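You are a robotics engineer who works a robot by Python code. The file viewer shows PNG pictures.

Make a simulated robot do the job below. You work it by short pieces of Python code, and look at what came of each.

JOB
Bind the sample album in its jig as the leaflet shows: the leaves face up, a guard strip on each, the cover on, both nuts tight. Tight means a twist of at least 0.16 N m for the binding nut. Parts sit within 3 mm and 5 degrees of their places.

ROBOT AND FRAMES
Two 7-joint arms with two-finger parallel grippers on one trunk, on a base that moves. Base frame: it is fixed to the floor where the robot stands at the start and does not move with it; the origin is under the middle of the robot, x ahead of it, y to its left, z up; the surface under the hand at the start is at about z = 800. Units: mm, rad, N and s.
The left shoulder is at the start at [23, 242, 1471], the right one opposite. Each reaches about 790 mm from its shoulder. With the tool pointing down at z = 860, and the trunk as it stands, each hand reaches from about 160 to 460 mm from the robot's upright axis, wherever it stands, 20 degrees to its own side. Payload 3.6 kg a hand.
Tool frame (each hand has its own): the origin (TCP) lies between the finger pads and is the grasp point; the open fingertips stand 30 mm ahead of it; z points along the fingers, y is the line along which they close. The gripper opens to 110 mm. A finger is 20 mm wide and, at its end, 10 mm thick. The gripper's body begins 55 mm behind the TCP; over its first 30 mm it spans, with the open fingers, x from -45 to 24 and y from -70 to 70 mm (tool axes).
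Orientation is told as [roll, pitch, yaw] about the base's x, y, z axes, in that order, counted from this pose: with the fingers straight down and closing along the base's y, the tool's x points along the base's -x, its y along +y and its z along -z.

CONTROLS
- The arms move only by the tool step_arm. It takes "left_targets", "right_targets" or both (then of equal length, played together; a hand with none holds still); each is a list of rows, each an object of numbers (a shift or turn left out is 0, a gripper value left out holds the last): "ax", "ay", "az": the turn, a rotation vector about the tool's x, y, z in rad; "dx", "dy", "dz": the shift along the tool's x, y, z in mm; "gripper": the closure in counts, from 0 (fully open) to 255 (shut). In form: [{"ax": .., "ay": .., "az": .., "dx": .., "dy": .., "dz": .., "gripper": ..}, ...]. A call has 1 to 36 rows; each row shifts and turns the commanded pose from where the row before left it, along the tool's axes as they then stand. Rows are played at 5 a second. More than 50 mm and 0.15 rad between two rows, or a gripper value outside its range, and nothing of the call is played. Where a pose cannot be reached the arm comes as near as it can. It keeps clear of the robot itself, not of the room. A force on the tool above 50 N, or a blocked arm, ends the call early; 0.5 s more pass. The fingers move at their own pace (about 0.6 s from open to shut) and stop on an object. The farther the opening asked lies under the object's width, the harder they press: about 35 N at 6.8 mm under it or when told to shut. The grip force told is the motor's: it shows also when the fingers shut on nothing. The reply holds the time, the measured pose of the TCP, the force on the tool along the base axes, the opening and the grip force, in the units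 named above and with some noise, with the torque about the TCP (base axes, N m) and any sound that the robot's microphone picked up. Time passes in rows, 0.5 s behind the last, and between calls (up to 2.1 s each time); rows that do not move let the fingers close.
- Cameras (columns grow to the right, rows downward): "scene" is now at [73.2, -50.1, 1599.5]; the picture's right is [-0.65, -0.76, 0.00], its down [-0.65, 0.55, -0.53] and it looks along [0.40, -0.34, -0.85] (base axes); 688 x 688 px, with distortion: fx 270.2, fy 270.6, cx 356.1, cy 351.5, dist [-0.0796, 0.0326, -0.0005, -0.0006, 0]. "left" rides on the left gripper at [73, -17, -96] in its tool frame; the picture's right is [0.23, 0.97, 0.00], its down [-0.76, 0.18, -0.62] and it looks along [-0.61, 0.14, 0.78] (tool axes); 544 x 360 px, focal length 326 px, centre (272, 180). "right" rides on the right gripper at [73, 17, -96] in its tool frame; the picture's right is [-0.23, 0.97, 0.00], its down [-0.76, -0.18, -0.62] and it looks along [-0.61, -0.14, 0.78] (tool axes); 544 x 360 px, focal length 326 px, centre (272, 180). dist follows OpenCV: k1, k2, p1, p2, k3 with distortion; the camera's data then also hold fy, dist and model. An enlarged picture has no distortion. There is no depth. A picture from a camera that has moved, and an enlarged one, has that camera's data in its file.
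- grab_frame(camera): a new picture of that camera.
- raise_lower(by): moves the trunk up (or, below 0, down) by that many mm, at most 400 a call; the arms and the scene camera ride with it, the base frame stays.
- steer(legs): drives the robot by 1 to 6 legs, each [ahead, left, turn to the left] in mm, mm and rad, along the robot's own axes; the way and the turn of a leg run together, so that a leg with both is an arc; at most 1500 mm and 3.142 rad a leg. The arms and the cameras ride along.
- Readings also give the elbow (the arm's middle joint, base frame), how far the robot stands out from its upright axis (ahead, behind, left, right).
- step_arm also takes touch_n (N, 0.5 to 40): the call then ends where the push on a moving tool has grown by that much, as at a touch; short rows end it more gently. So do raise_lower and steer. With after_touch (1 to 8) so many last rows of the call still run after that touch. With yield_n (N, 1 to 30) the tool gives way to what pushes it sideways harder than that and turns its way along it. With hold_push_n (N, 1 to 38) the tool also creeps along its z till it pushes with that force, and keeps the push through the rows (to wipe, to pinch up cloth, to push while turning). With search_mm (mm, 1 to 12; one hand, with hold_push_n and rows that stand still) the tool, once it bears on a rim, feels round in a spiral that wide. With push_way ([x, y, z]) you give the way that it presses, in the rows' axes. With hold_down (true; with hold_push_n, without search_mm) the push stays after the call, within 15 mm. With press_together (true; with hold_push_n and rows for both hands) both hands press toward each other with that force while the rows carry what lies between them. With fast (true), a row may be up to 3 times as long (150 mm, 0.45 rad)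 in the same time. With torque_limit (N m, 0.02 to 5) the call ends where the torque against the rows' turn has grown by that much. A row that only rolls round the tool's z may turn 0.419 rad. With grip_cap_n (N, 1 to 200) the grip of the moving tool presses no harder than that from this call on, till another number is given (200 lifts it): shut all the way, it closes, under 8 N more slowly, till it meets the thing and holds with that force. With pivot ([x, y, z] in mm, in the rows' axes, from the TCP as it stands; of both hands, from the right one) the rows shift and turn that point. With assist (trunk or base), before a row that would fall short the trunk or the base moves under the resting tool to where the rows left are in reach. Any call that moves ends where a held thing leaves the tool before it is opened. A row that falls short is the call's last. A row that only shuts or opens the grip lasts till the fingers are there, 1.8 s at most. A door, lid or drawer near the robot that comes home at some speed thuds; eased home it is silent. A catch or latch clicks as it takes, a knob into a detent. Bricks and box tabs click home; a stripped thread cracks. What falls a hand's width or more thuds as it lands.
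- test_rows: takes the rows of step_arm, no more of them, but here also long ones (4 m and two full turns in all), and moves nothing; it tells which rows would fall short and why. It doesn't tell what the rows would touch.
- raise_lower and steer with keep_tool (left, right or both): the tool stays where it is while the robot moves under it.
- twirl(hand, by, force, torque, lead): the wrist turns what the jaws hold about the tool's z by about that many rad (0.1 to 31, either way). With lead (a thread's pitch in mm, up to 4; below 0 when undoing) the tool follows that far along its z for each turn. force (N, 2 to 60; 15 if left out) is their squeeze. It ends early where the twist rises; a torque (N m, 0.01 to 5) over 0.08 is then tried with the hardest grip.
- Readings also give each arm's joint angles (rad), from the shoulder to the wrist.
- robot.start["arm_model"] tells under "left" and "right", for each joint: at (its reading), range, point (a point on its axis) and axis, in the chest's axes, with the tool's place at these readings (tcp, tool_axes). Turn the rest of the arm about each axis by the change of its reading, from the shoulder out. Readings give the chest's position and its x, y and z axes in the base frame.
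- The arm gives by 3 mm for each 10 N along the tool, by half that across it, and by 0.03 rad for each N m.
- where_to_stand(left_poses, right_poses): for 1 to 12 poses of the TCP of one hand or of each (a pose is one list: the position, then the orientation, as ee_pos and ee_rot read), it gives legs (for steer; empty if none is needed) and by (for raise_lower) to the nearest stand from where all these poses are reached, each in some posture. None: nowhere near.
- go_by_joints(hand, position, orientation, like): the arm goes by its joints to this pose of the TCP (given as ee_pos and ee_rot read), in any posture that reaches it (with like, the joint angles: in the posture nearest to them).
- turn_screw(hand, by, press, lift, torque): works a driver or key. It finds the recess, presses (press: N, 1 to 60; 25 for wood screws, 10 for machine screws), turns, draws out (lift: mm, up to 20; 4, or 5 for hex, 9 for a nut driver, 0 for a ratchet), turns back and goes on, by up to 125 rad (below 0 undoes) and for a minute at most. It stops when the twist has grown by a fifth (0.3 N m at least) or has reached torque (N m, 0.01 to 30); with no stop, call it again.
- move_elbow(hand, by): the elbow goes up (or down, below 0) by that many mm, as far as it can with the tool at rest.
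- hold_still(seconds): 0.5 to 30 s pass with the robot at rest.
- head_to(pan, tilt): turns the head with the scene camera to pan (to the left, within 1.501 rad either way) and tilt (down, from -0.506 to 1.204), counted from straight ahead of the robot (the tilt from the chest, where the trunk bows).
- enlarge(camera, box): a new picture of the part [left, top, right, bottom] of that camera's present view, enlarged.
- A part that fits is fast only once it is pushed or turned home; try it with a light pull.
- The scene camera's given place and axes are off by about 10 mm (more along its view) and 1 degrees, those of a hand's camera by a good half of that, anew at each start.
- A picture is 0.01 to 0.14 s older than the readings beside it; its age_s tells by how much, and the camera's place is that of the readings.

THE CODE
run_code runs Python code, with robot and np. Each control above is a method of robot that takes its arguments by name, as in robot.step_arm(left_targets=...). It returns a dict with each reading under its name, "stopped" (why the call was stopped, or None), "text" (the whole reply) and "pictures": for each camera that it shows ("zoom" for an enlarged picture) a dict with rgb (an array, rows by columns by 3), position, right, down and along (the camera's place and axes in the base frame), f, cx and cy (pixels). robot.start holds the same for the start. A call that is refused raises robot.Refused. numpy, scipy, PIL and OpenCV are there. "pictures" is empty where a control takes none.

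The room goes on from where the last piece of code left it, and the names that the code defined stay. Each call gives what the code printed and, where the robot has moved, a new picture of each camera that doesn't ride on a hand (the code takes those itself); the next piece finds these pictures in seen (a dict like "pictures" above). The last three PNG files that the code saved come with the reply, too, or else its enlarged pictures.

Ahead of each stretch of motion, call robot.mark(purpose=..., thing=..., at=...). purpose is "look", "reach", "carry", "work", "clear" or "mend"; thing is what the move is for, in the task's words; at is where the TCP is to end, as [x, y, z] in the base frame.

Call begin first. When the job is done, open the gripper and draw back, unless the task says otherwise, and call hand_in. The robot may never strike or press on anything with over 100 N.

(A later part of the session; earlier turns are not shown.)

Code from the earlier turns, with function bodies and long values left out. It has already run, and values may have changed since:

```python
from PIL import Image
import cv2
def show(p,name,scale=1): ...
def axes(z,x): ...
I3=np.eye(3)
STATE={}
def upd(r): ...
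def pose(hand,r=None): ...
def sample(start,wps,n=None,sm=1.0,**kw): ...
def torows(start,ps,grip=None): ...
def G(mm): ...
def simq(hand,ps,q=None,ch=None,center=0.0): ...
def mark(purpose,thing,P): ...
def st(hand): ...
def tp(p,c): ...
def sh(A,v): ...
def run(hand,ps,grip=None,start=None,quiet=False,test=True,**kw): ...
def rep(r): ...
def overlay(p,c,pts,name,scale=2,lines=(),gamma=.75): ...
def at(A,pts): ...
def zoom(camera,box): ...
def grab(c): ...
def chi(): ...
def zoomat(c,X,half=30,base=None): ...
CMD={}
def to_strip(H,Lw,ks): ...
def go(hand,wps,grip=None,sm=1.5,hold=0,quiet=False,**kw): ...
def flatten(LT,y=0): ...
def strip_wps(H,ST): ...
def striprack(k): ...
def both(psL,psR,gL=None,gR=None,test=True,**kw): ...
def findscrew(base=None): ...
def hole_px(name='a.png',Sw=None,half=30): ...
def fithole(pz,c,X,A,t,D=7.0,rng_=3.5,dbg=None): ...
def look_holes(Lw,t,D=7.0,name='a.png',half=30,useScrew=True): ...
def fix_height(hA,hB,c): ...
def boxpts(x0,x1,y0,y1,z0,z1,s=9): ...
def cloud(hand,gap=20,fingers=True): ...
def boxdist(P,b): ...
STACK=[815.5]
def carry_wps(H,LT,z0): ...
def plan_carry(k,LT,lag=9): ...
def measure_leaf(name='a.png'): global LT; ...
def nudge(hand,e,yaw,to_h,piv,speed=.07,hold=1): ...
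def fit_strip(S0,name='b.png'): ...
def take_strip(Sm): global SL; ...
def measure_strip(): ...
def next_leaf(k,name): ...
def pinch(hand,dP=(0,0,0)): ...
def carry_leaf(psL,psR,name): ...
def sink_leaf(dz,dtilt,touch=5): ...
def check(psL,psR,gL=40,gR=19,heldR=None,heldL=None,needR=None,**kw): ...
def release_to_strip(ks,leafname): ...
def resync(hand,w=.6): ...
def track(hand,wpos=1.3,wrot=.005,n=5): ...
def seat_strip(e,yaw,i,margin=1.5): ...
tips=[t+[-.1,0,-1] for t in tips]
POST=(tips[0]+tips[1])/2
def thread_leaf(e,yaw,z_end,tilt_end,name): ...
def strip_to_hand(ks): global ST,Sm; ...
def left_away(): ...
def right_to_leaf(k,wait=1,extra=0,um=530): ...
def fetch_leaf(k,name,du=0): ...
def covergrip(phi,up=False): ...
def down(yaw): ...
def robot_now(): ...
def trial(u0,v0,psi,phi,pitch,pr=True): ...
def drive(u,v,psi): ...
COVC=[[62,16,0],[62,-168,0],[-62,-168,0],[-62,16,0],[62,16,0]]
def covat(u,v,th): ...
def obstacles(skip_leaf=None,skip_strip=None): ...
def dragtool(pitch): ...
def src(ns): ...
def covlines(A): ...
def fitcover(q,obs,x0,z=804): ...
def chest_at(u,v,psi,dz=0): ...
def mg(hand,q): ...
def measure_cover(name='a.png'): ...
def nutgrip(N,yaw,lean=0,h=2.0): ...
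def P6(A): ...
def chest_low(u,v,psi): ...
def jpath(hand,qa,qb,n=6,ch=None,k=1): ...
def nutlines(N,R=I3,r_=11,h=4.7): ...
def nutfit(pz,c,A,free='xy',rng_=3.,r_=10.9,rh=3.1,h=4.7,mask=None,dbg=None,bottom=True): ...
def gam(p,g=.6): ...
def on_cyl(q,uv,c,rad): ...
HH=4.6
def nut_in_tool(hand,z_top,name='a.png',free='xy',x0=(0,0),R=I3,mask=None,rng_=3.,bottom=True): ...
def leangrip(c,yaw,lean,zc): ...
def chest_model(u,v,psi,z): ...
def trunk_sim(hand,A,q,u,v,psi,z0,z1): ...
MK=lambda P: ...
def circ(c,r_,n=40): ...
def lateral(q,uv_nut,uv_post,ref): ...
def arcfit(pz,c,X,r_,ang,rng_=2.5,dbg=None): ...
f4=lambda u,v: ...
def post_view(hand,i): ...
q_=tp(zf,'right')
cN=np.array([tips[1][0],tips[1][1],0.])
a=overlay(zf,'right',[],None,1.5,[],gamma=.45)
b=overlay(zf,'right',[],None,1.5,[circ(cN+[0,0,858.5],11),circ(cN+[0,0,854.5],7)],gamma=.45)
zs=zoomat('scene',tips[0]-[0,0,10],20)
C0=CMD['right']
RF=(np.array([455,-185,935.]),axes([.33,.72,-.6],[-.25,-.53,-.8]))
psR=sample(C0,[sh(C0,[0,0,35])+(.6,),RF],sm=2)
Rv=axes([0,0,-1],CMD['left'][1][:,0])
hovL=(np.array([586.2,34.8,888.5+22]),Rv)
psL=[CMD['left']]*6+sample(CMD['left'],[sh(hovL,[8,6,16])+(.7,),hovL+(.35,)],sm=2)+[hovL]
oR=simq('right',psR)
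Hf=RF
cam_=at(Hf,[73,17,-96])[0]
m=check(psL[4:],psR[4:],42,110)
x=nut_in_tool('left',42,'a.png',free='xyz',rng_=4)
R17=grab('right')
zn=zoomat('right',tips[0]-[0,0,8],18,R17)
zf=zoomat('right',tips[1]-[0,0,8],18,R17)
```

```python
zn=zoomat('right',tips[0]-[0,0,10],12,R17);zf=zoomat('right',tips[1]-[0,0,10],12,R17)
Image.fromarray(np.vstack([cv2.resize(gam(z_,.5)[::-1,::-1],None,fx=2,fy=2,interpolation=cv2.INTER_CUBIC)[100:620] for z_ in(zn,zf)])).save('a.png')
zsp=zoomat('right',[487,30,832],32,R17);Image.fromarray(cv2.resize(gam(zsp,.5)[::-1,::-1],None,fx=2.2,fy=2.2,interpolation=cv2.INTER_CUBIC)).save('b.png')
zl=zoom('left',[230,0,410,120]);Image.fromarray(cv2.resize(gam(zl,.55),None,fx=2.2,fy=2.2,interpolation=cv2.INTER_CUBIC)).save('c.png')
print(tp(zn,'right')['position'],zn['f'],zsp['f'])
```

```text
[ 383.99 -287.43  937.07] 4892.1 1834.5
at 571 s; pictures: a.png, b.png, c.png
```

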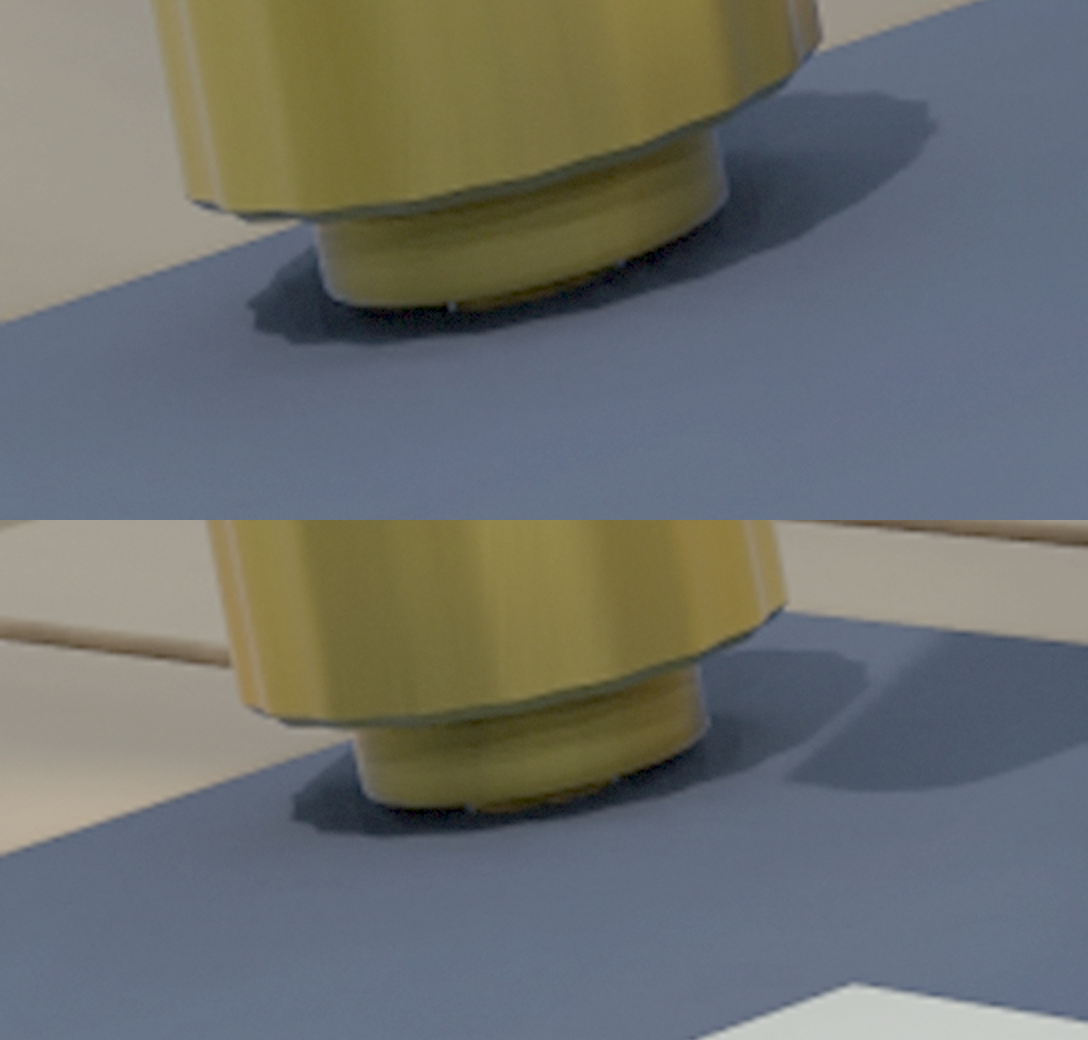

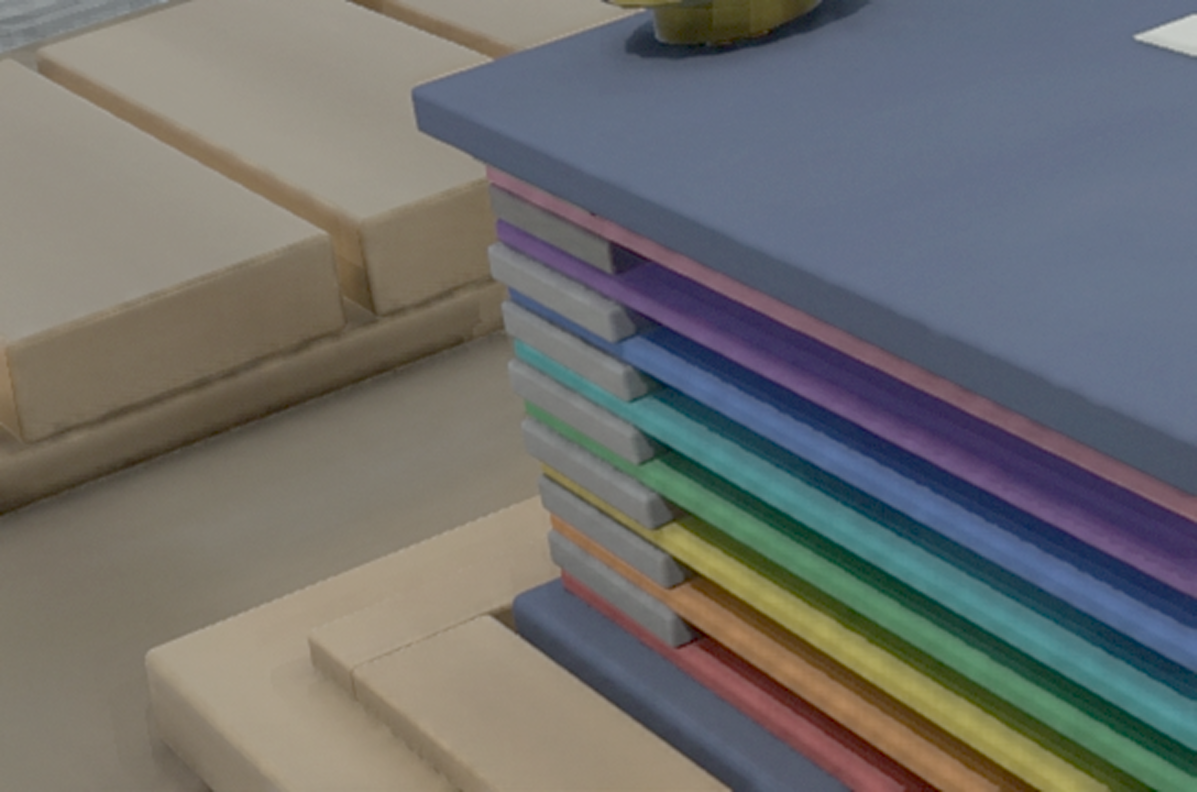

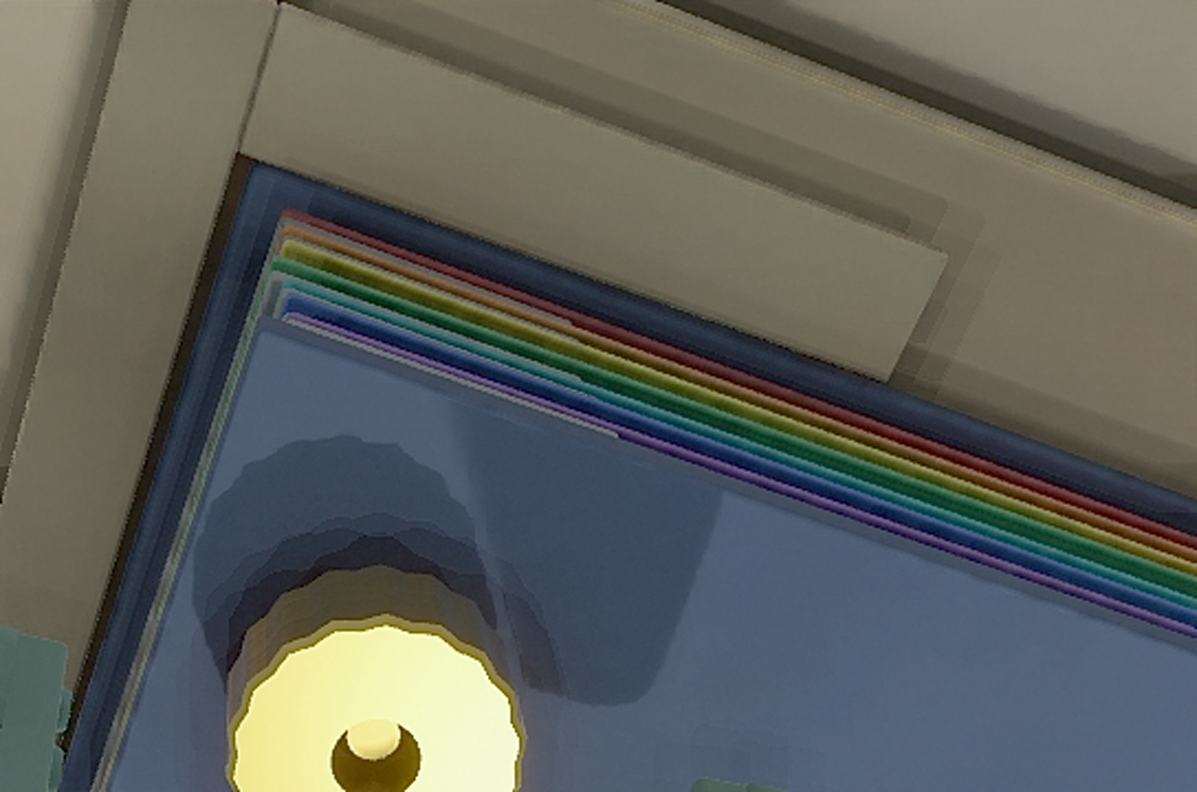

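```python
tgt=sh(CMD['left'],[-.5,-2.2,-22.5])
mark('reach','binding nut (far post, to test its twist)',tgt[0])
r=go('left',[tgt+(.2,)],sm=1,hold=1)
x=nut_in_tool('left',20.8,'a.png',free='xy',rng_=3)
zf=zoomat('right',tips[1]-[0,0,4],16,R17);Image.fromarray(cv2.resize(gam(zf,.55)[::-1,::-1],None,fx=1.5,fy=1.5,interpolation=cv2.INTER_CUBIC)).save('b.png')
```

```text
left P [585.21  34.07 886.2 ] z [-0. -0. -1.] x [ 1.   0.1 -0. ] gap 42.7 gf 0.1 F [-0.29  0.86  0.  ] q [ 1.07  0.47 -1.5   1.59  1.57 -1.67 -1.39] elbow [ 448.78  277.57 1142.2 ]
left nut top in tool [-0.75  0.35 20.8 ] 1.11
at 572 s; pictures: scene, a.png, b.png
```

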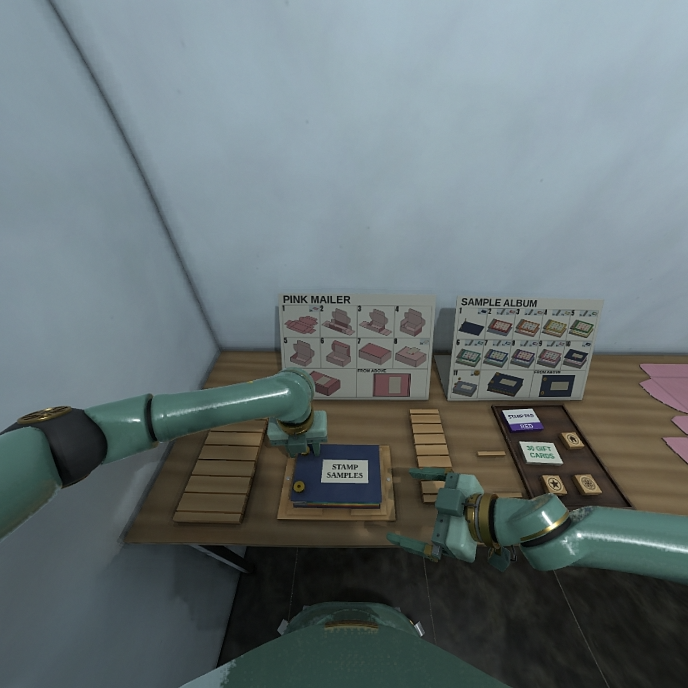

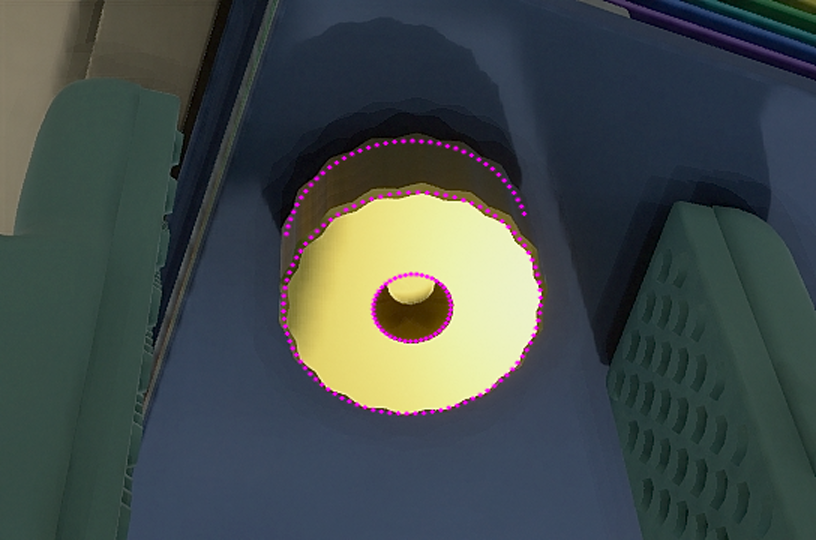

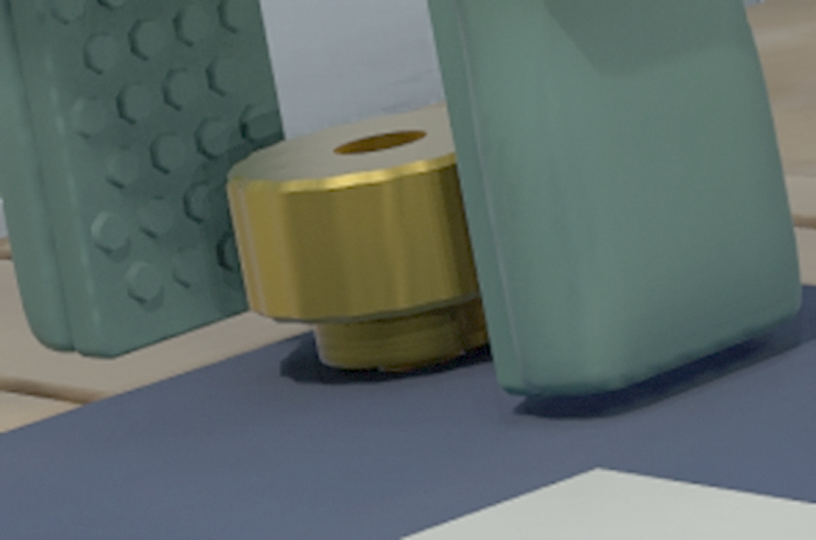

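```python
def knurl(hand,zt):
    """phase of the nut's 20 teeth in the table frame, from the rim of its top"""
    H=pose(hand);z_=zoomat(hand,at(H,[0,0,zt+HH])[0],52);q=tp(z_,hand);return z_
A0=knurl('left',20.5);y0=np.arctan2(*pose('left')[1][[1,0],0])
mark('work','binding nut (far post)',CMD['left'][0])
r=pinch('left',CMD['left'][1]@[0,.3,0]);print(STATE['left_torque'])
r=upd(robot.step_arm(left_targets=[dict(az=0.015) for _ in range(20)],torque_limit=0.2));rep(r)
y1=np.arctan2(*pose('left')[1][[1,0],0]);print('turned',y0-y1,'torque',STATE['left_torque']);st('left')
A1=knurl('left',20.5)
Image.fromarray(np.hstack([gam(A0,.7),gam(A1,.7)])).save('a.png')
```

```text
left P [585.18  34.38 886.  ] z [ 0. -0. -1.] x [1.  0.1 0. ] gap 19.7 gf 34.8 F [-0.89  0.25 -0.2 ] q [ 1.07  0.47 -1.5   1.59  1.56 -1.67 -1.39] elbow [ 448.04  280.09 1140.9 ]
[0.0, 0.01, -0.01]
STOP: stopped in row 3 (left hand): the torque grew by the amount asked; the commanded pose is now the measured one ['stopped in row 3 (left hand): the torque grew by the amount asked; the commanded pose is now the measured one']
turned 0.03399999999999989 torque [-0.01, -0.03, -0.02]
left P [584.91  34.48 886.1 ] z [ 0. -0. -1.] x [1.   0.06 0.  ] gap 19.4 gf 34.7 F [1.94 0.58 0.5 ] q [ 1.07  0.47 -1.5   1.59  1.56 -1.67 -1.42] elbow [ 448.04  280.09 1140.9 ]
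at 575 s; pictures: scene, a.png
```

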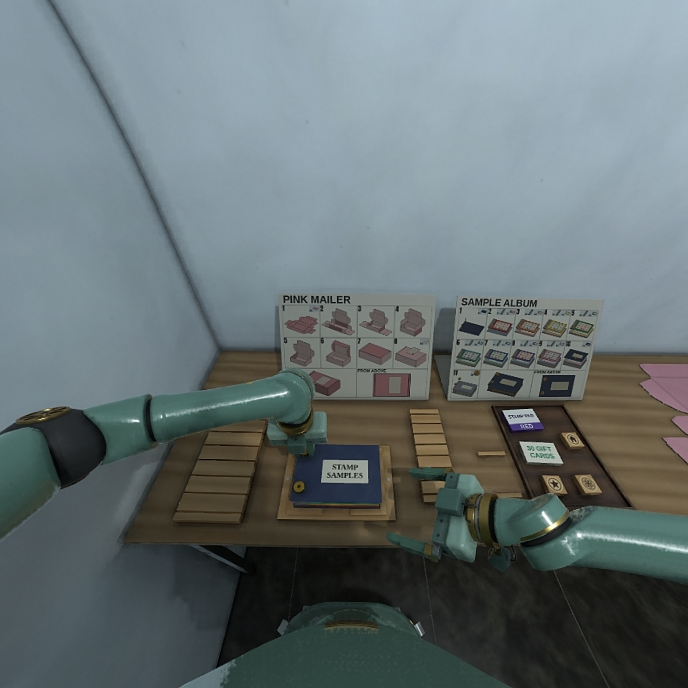

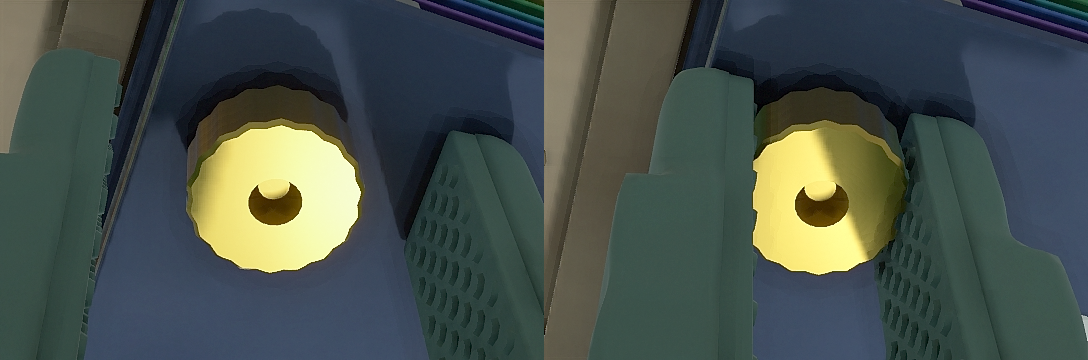

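```python
CMD['left']=pose('left');C0=CMD['left']
LF=(np.array([560,40,1040.]),C0[1])
ps=[C0]+sample(C0,[sh(C0,[0,0,35])+(.6,),LF+(.9,)],sm=2)
oL=simq('left',ps);print(max(o[3][1] for o in oL),oL[-1][0].round(2));assert max(o[3][1] for o in oL)<332
mark('clear','binding nut (far post)',LF[0])
r=run('left',ps,grip={0:G(36),4:0},start=C0);CMD['left']=LF
S18=grab('scene');Z18=zoomat('scene',[546,-40,850],62,S18)
overlay(Z18,'scene',[],'a.png',1.5,[at((np.array([POST[0],POST[1],852.8]),I3),np.r_[COVC,COVC[:1]])])
R18=zoom('right',[90,0,390,198]);Image.fromarray(cv2.resize(gam(R18,.6)[::-1,::-1],None,fx=2,fy=2,interpolation=cv2.INTER_CUBIC)).save('b.png')
Z19=zoom('scene',[400,280,688,568]);show(Z19,'c.png',1.4)
```

```text
315.1550896423233 [ 1.38  0.59 -1.49  1.95  1.98 -1.94 -1.1 ]
left P [ 559.94   41.31 1042.6 ] z [ 0. -0. -1.] x [1.   0.06 0.  ] gap 109.8 gf 0.0 F [ 0.19  0.53 -0.5 ] q [ 1.4   0.6  -1.49  1.95  1.99 -1.93 -1.1 ] elbow [ 464.94  314.43 1232.2 ]
at 577 s; pictures: scene, a.png, b.png, c.png
```

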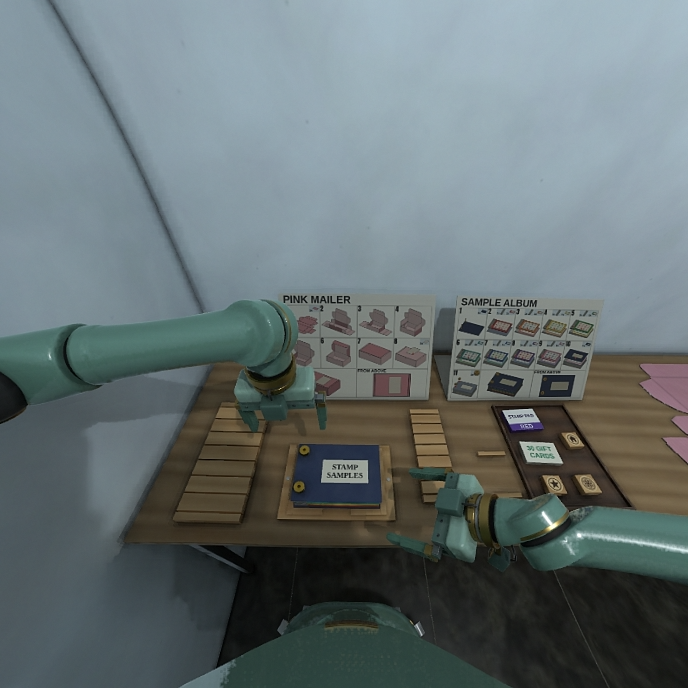

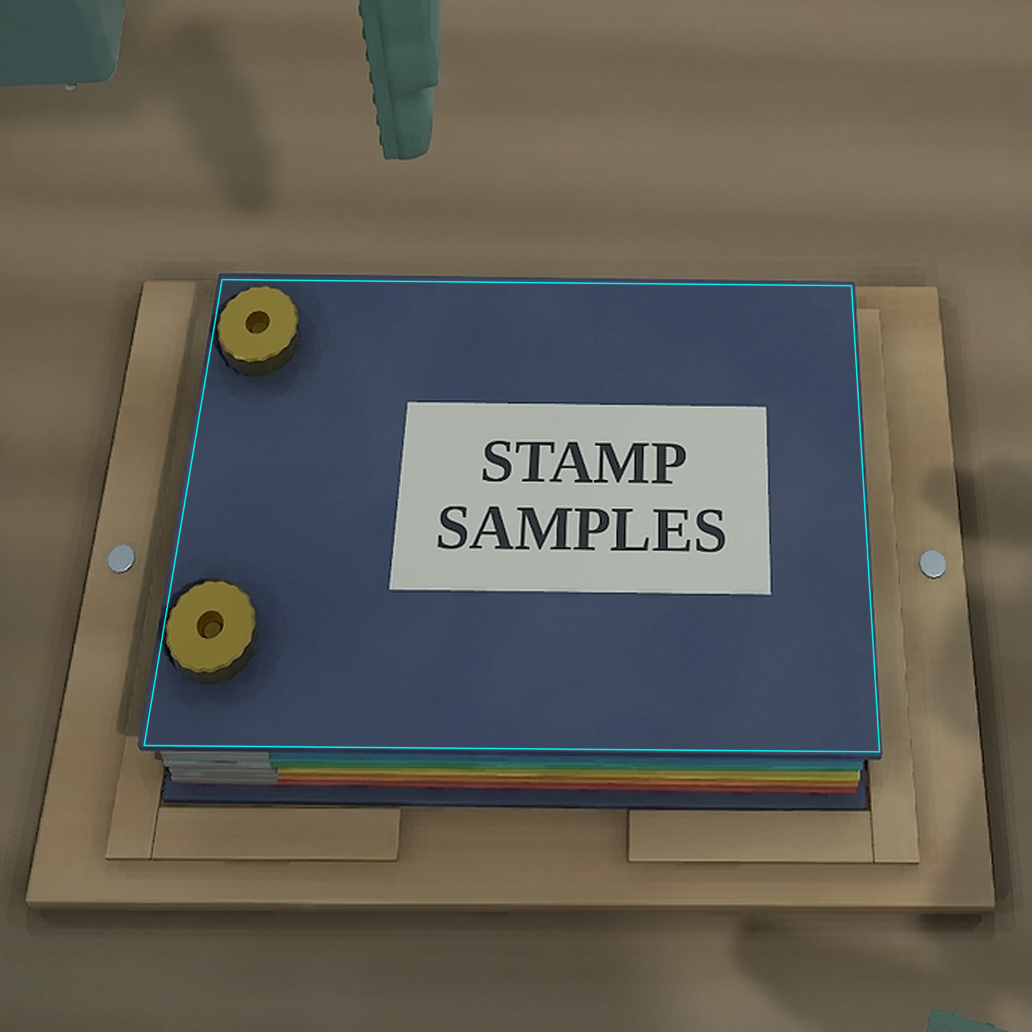

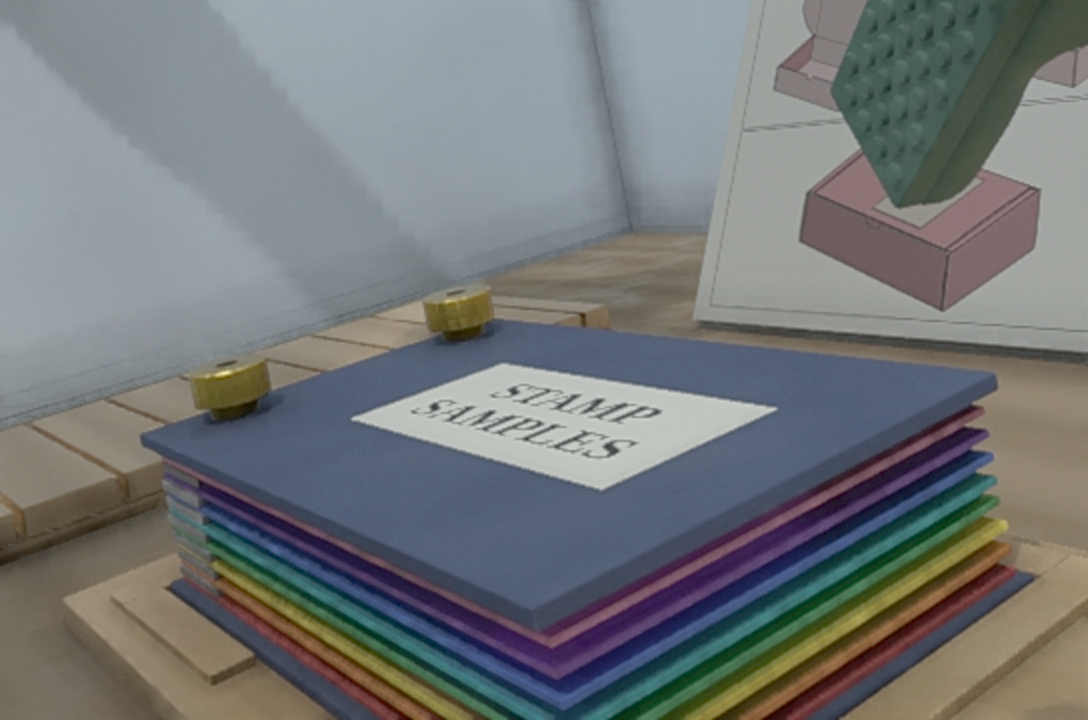

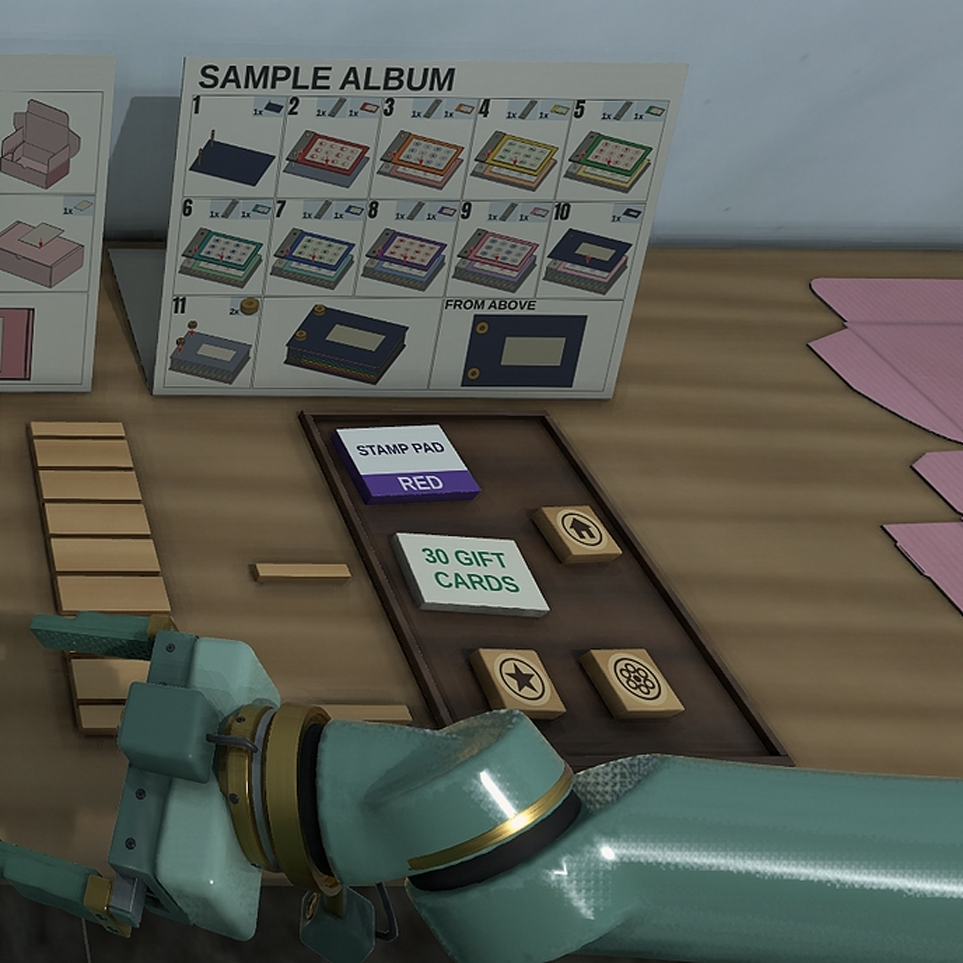

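Request:
hand_in()

```text
Handed in.
```

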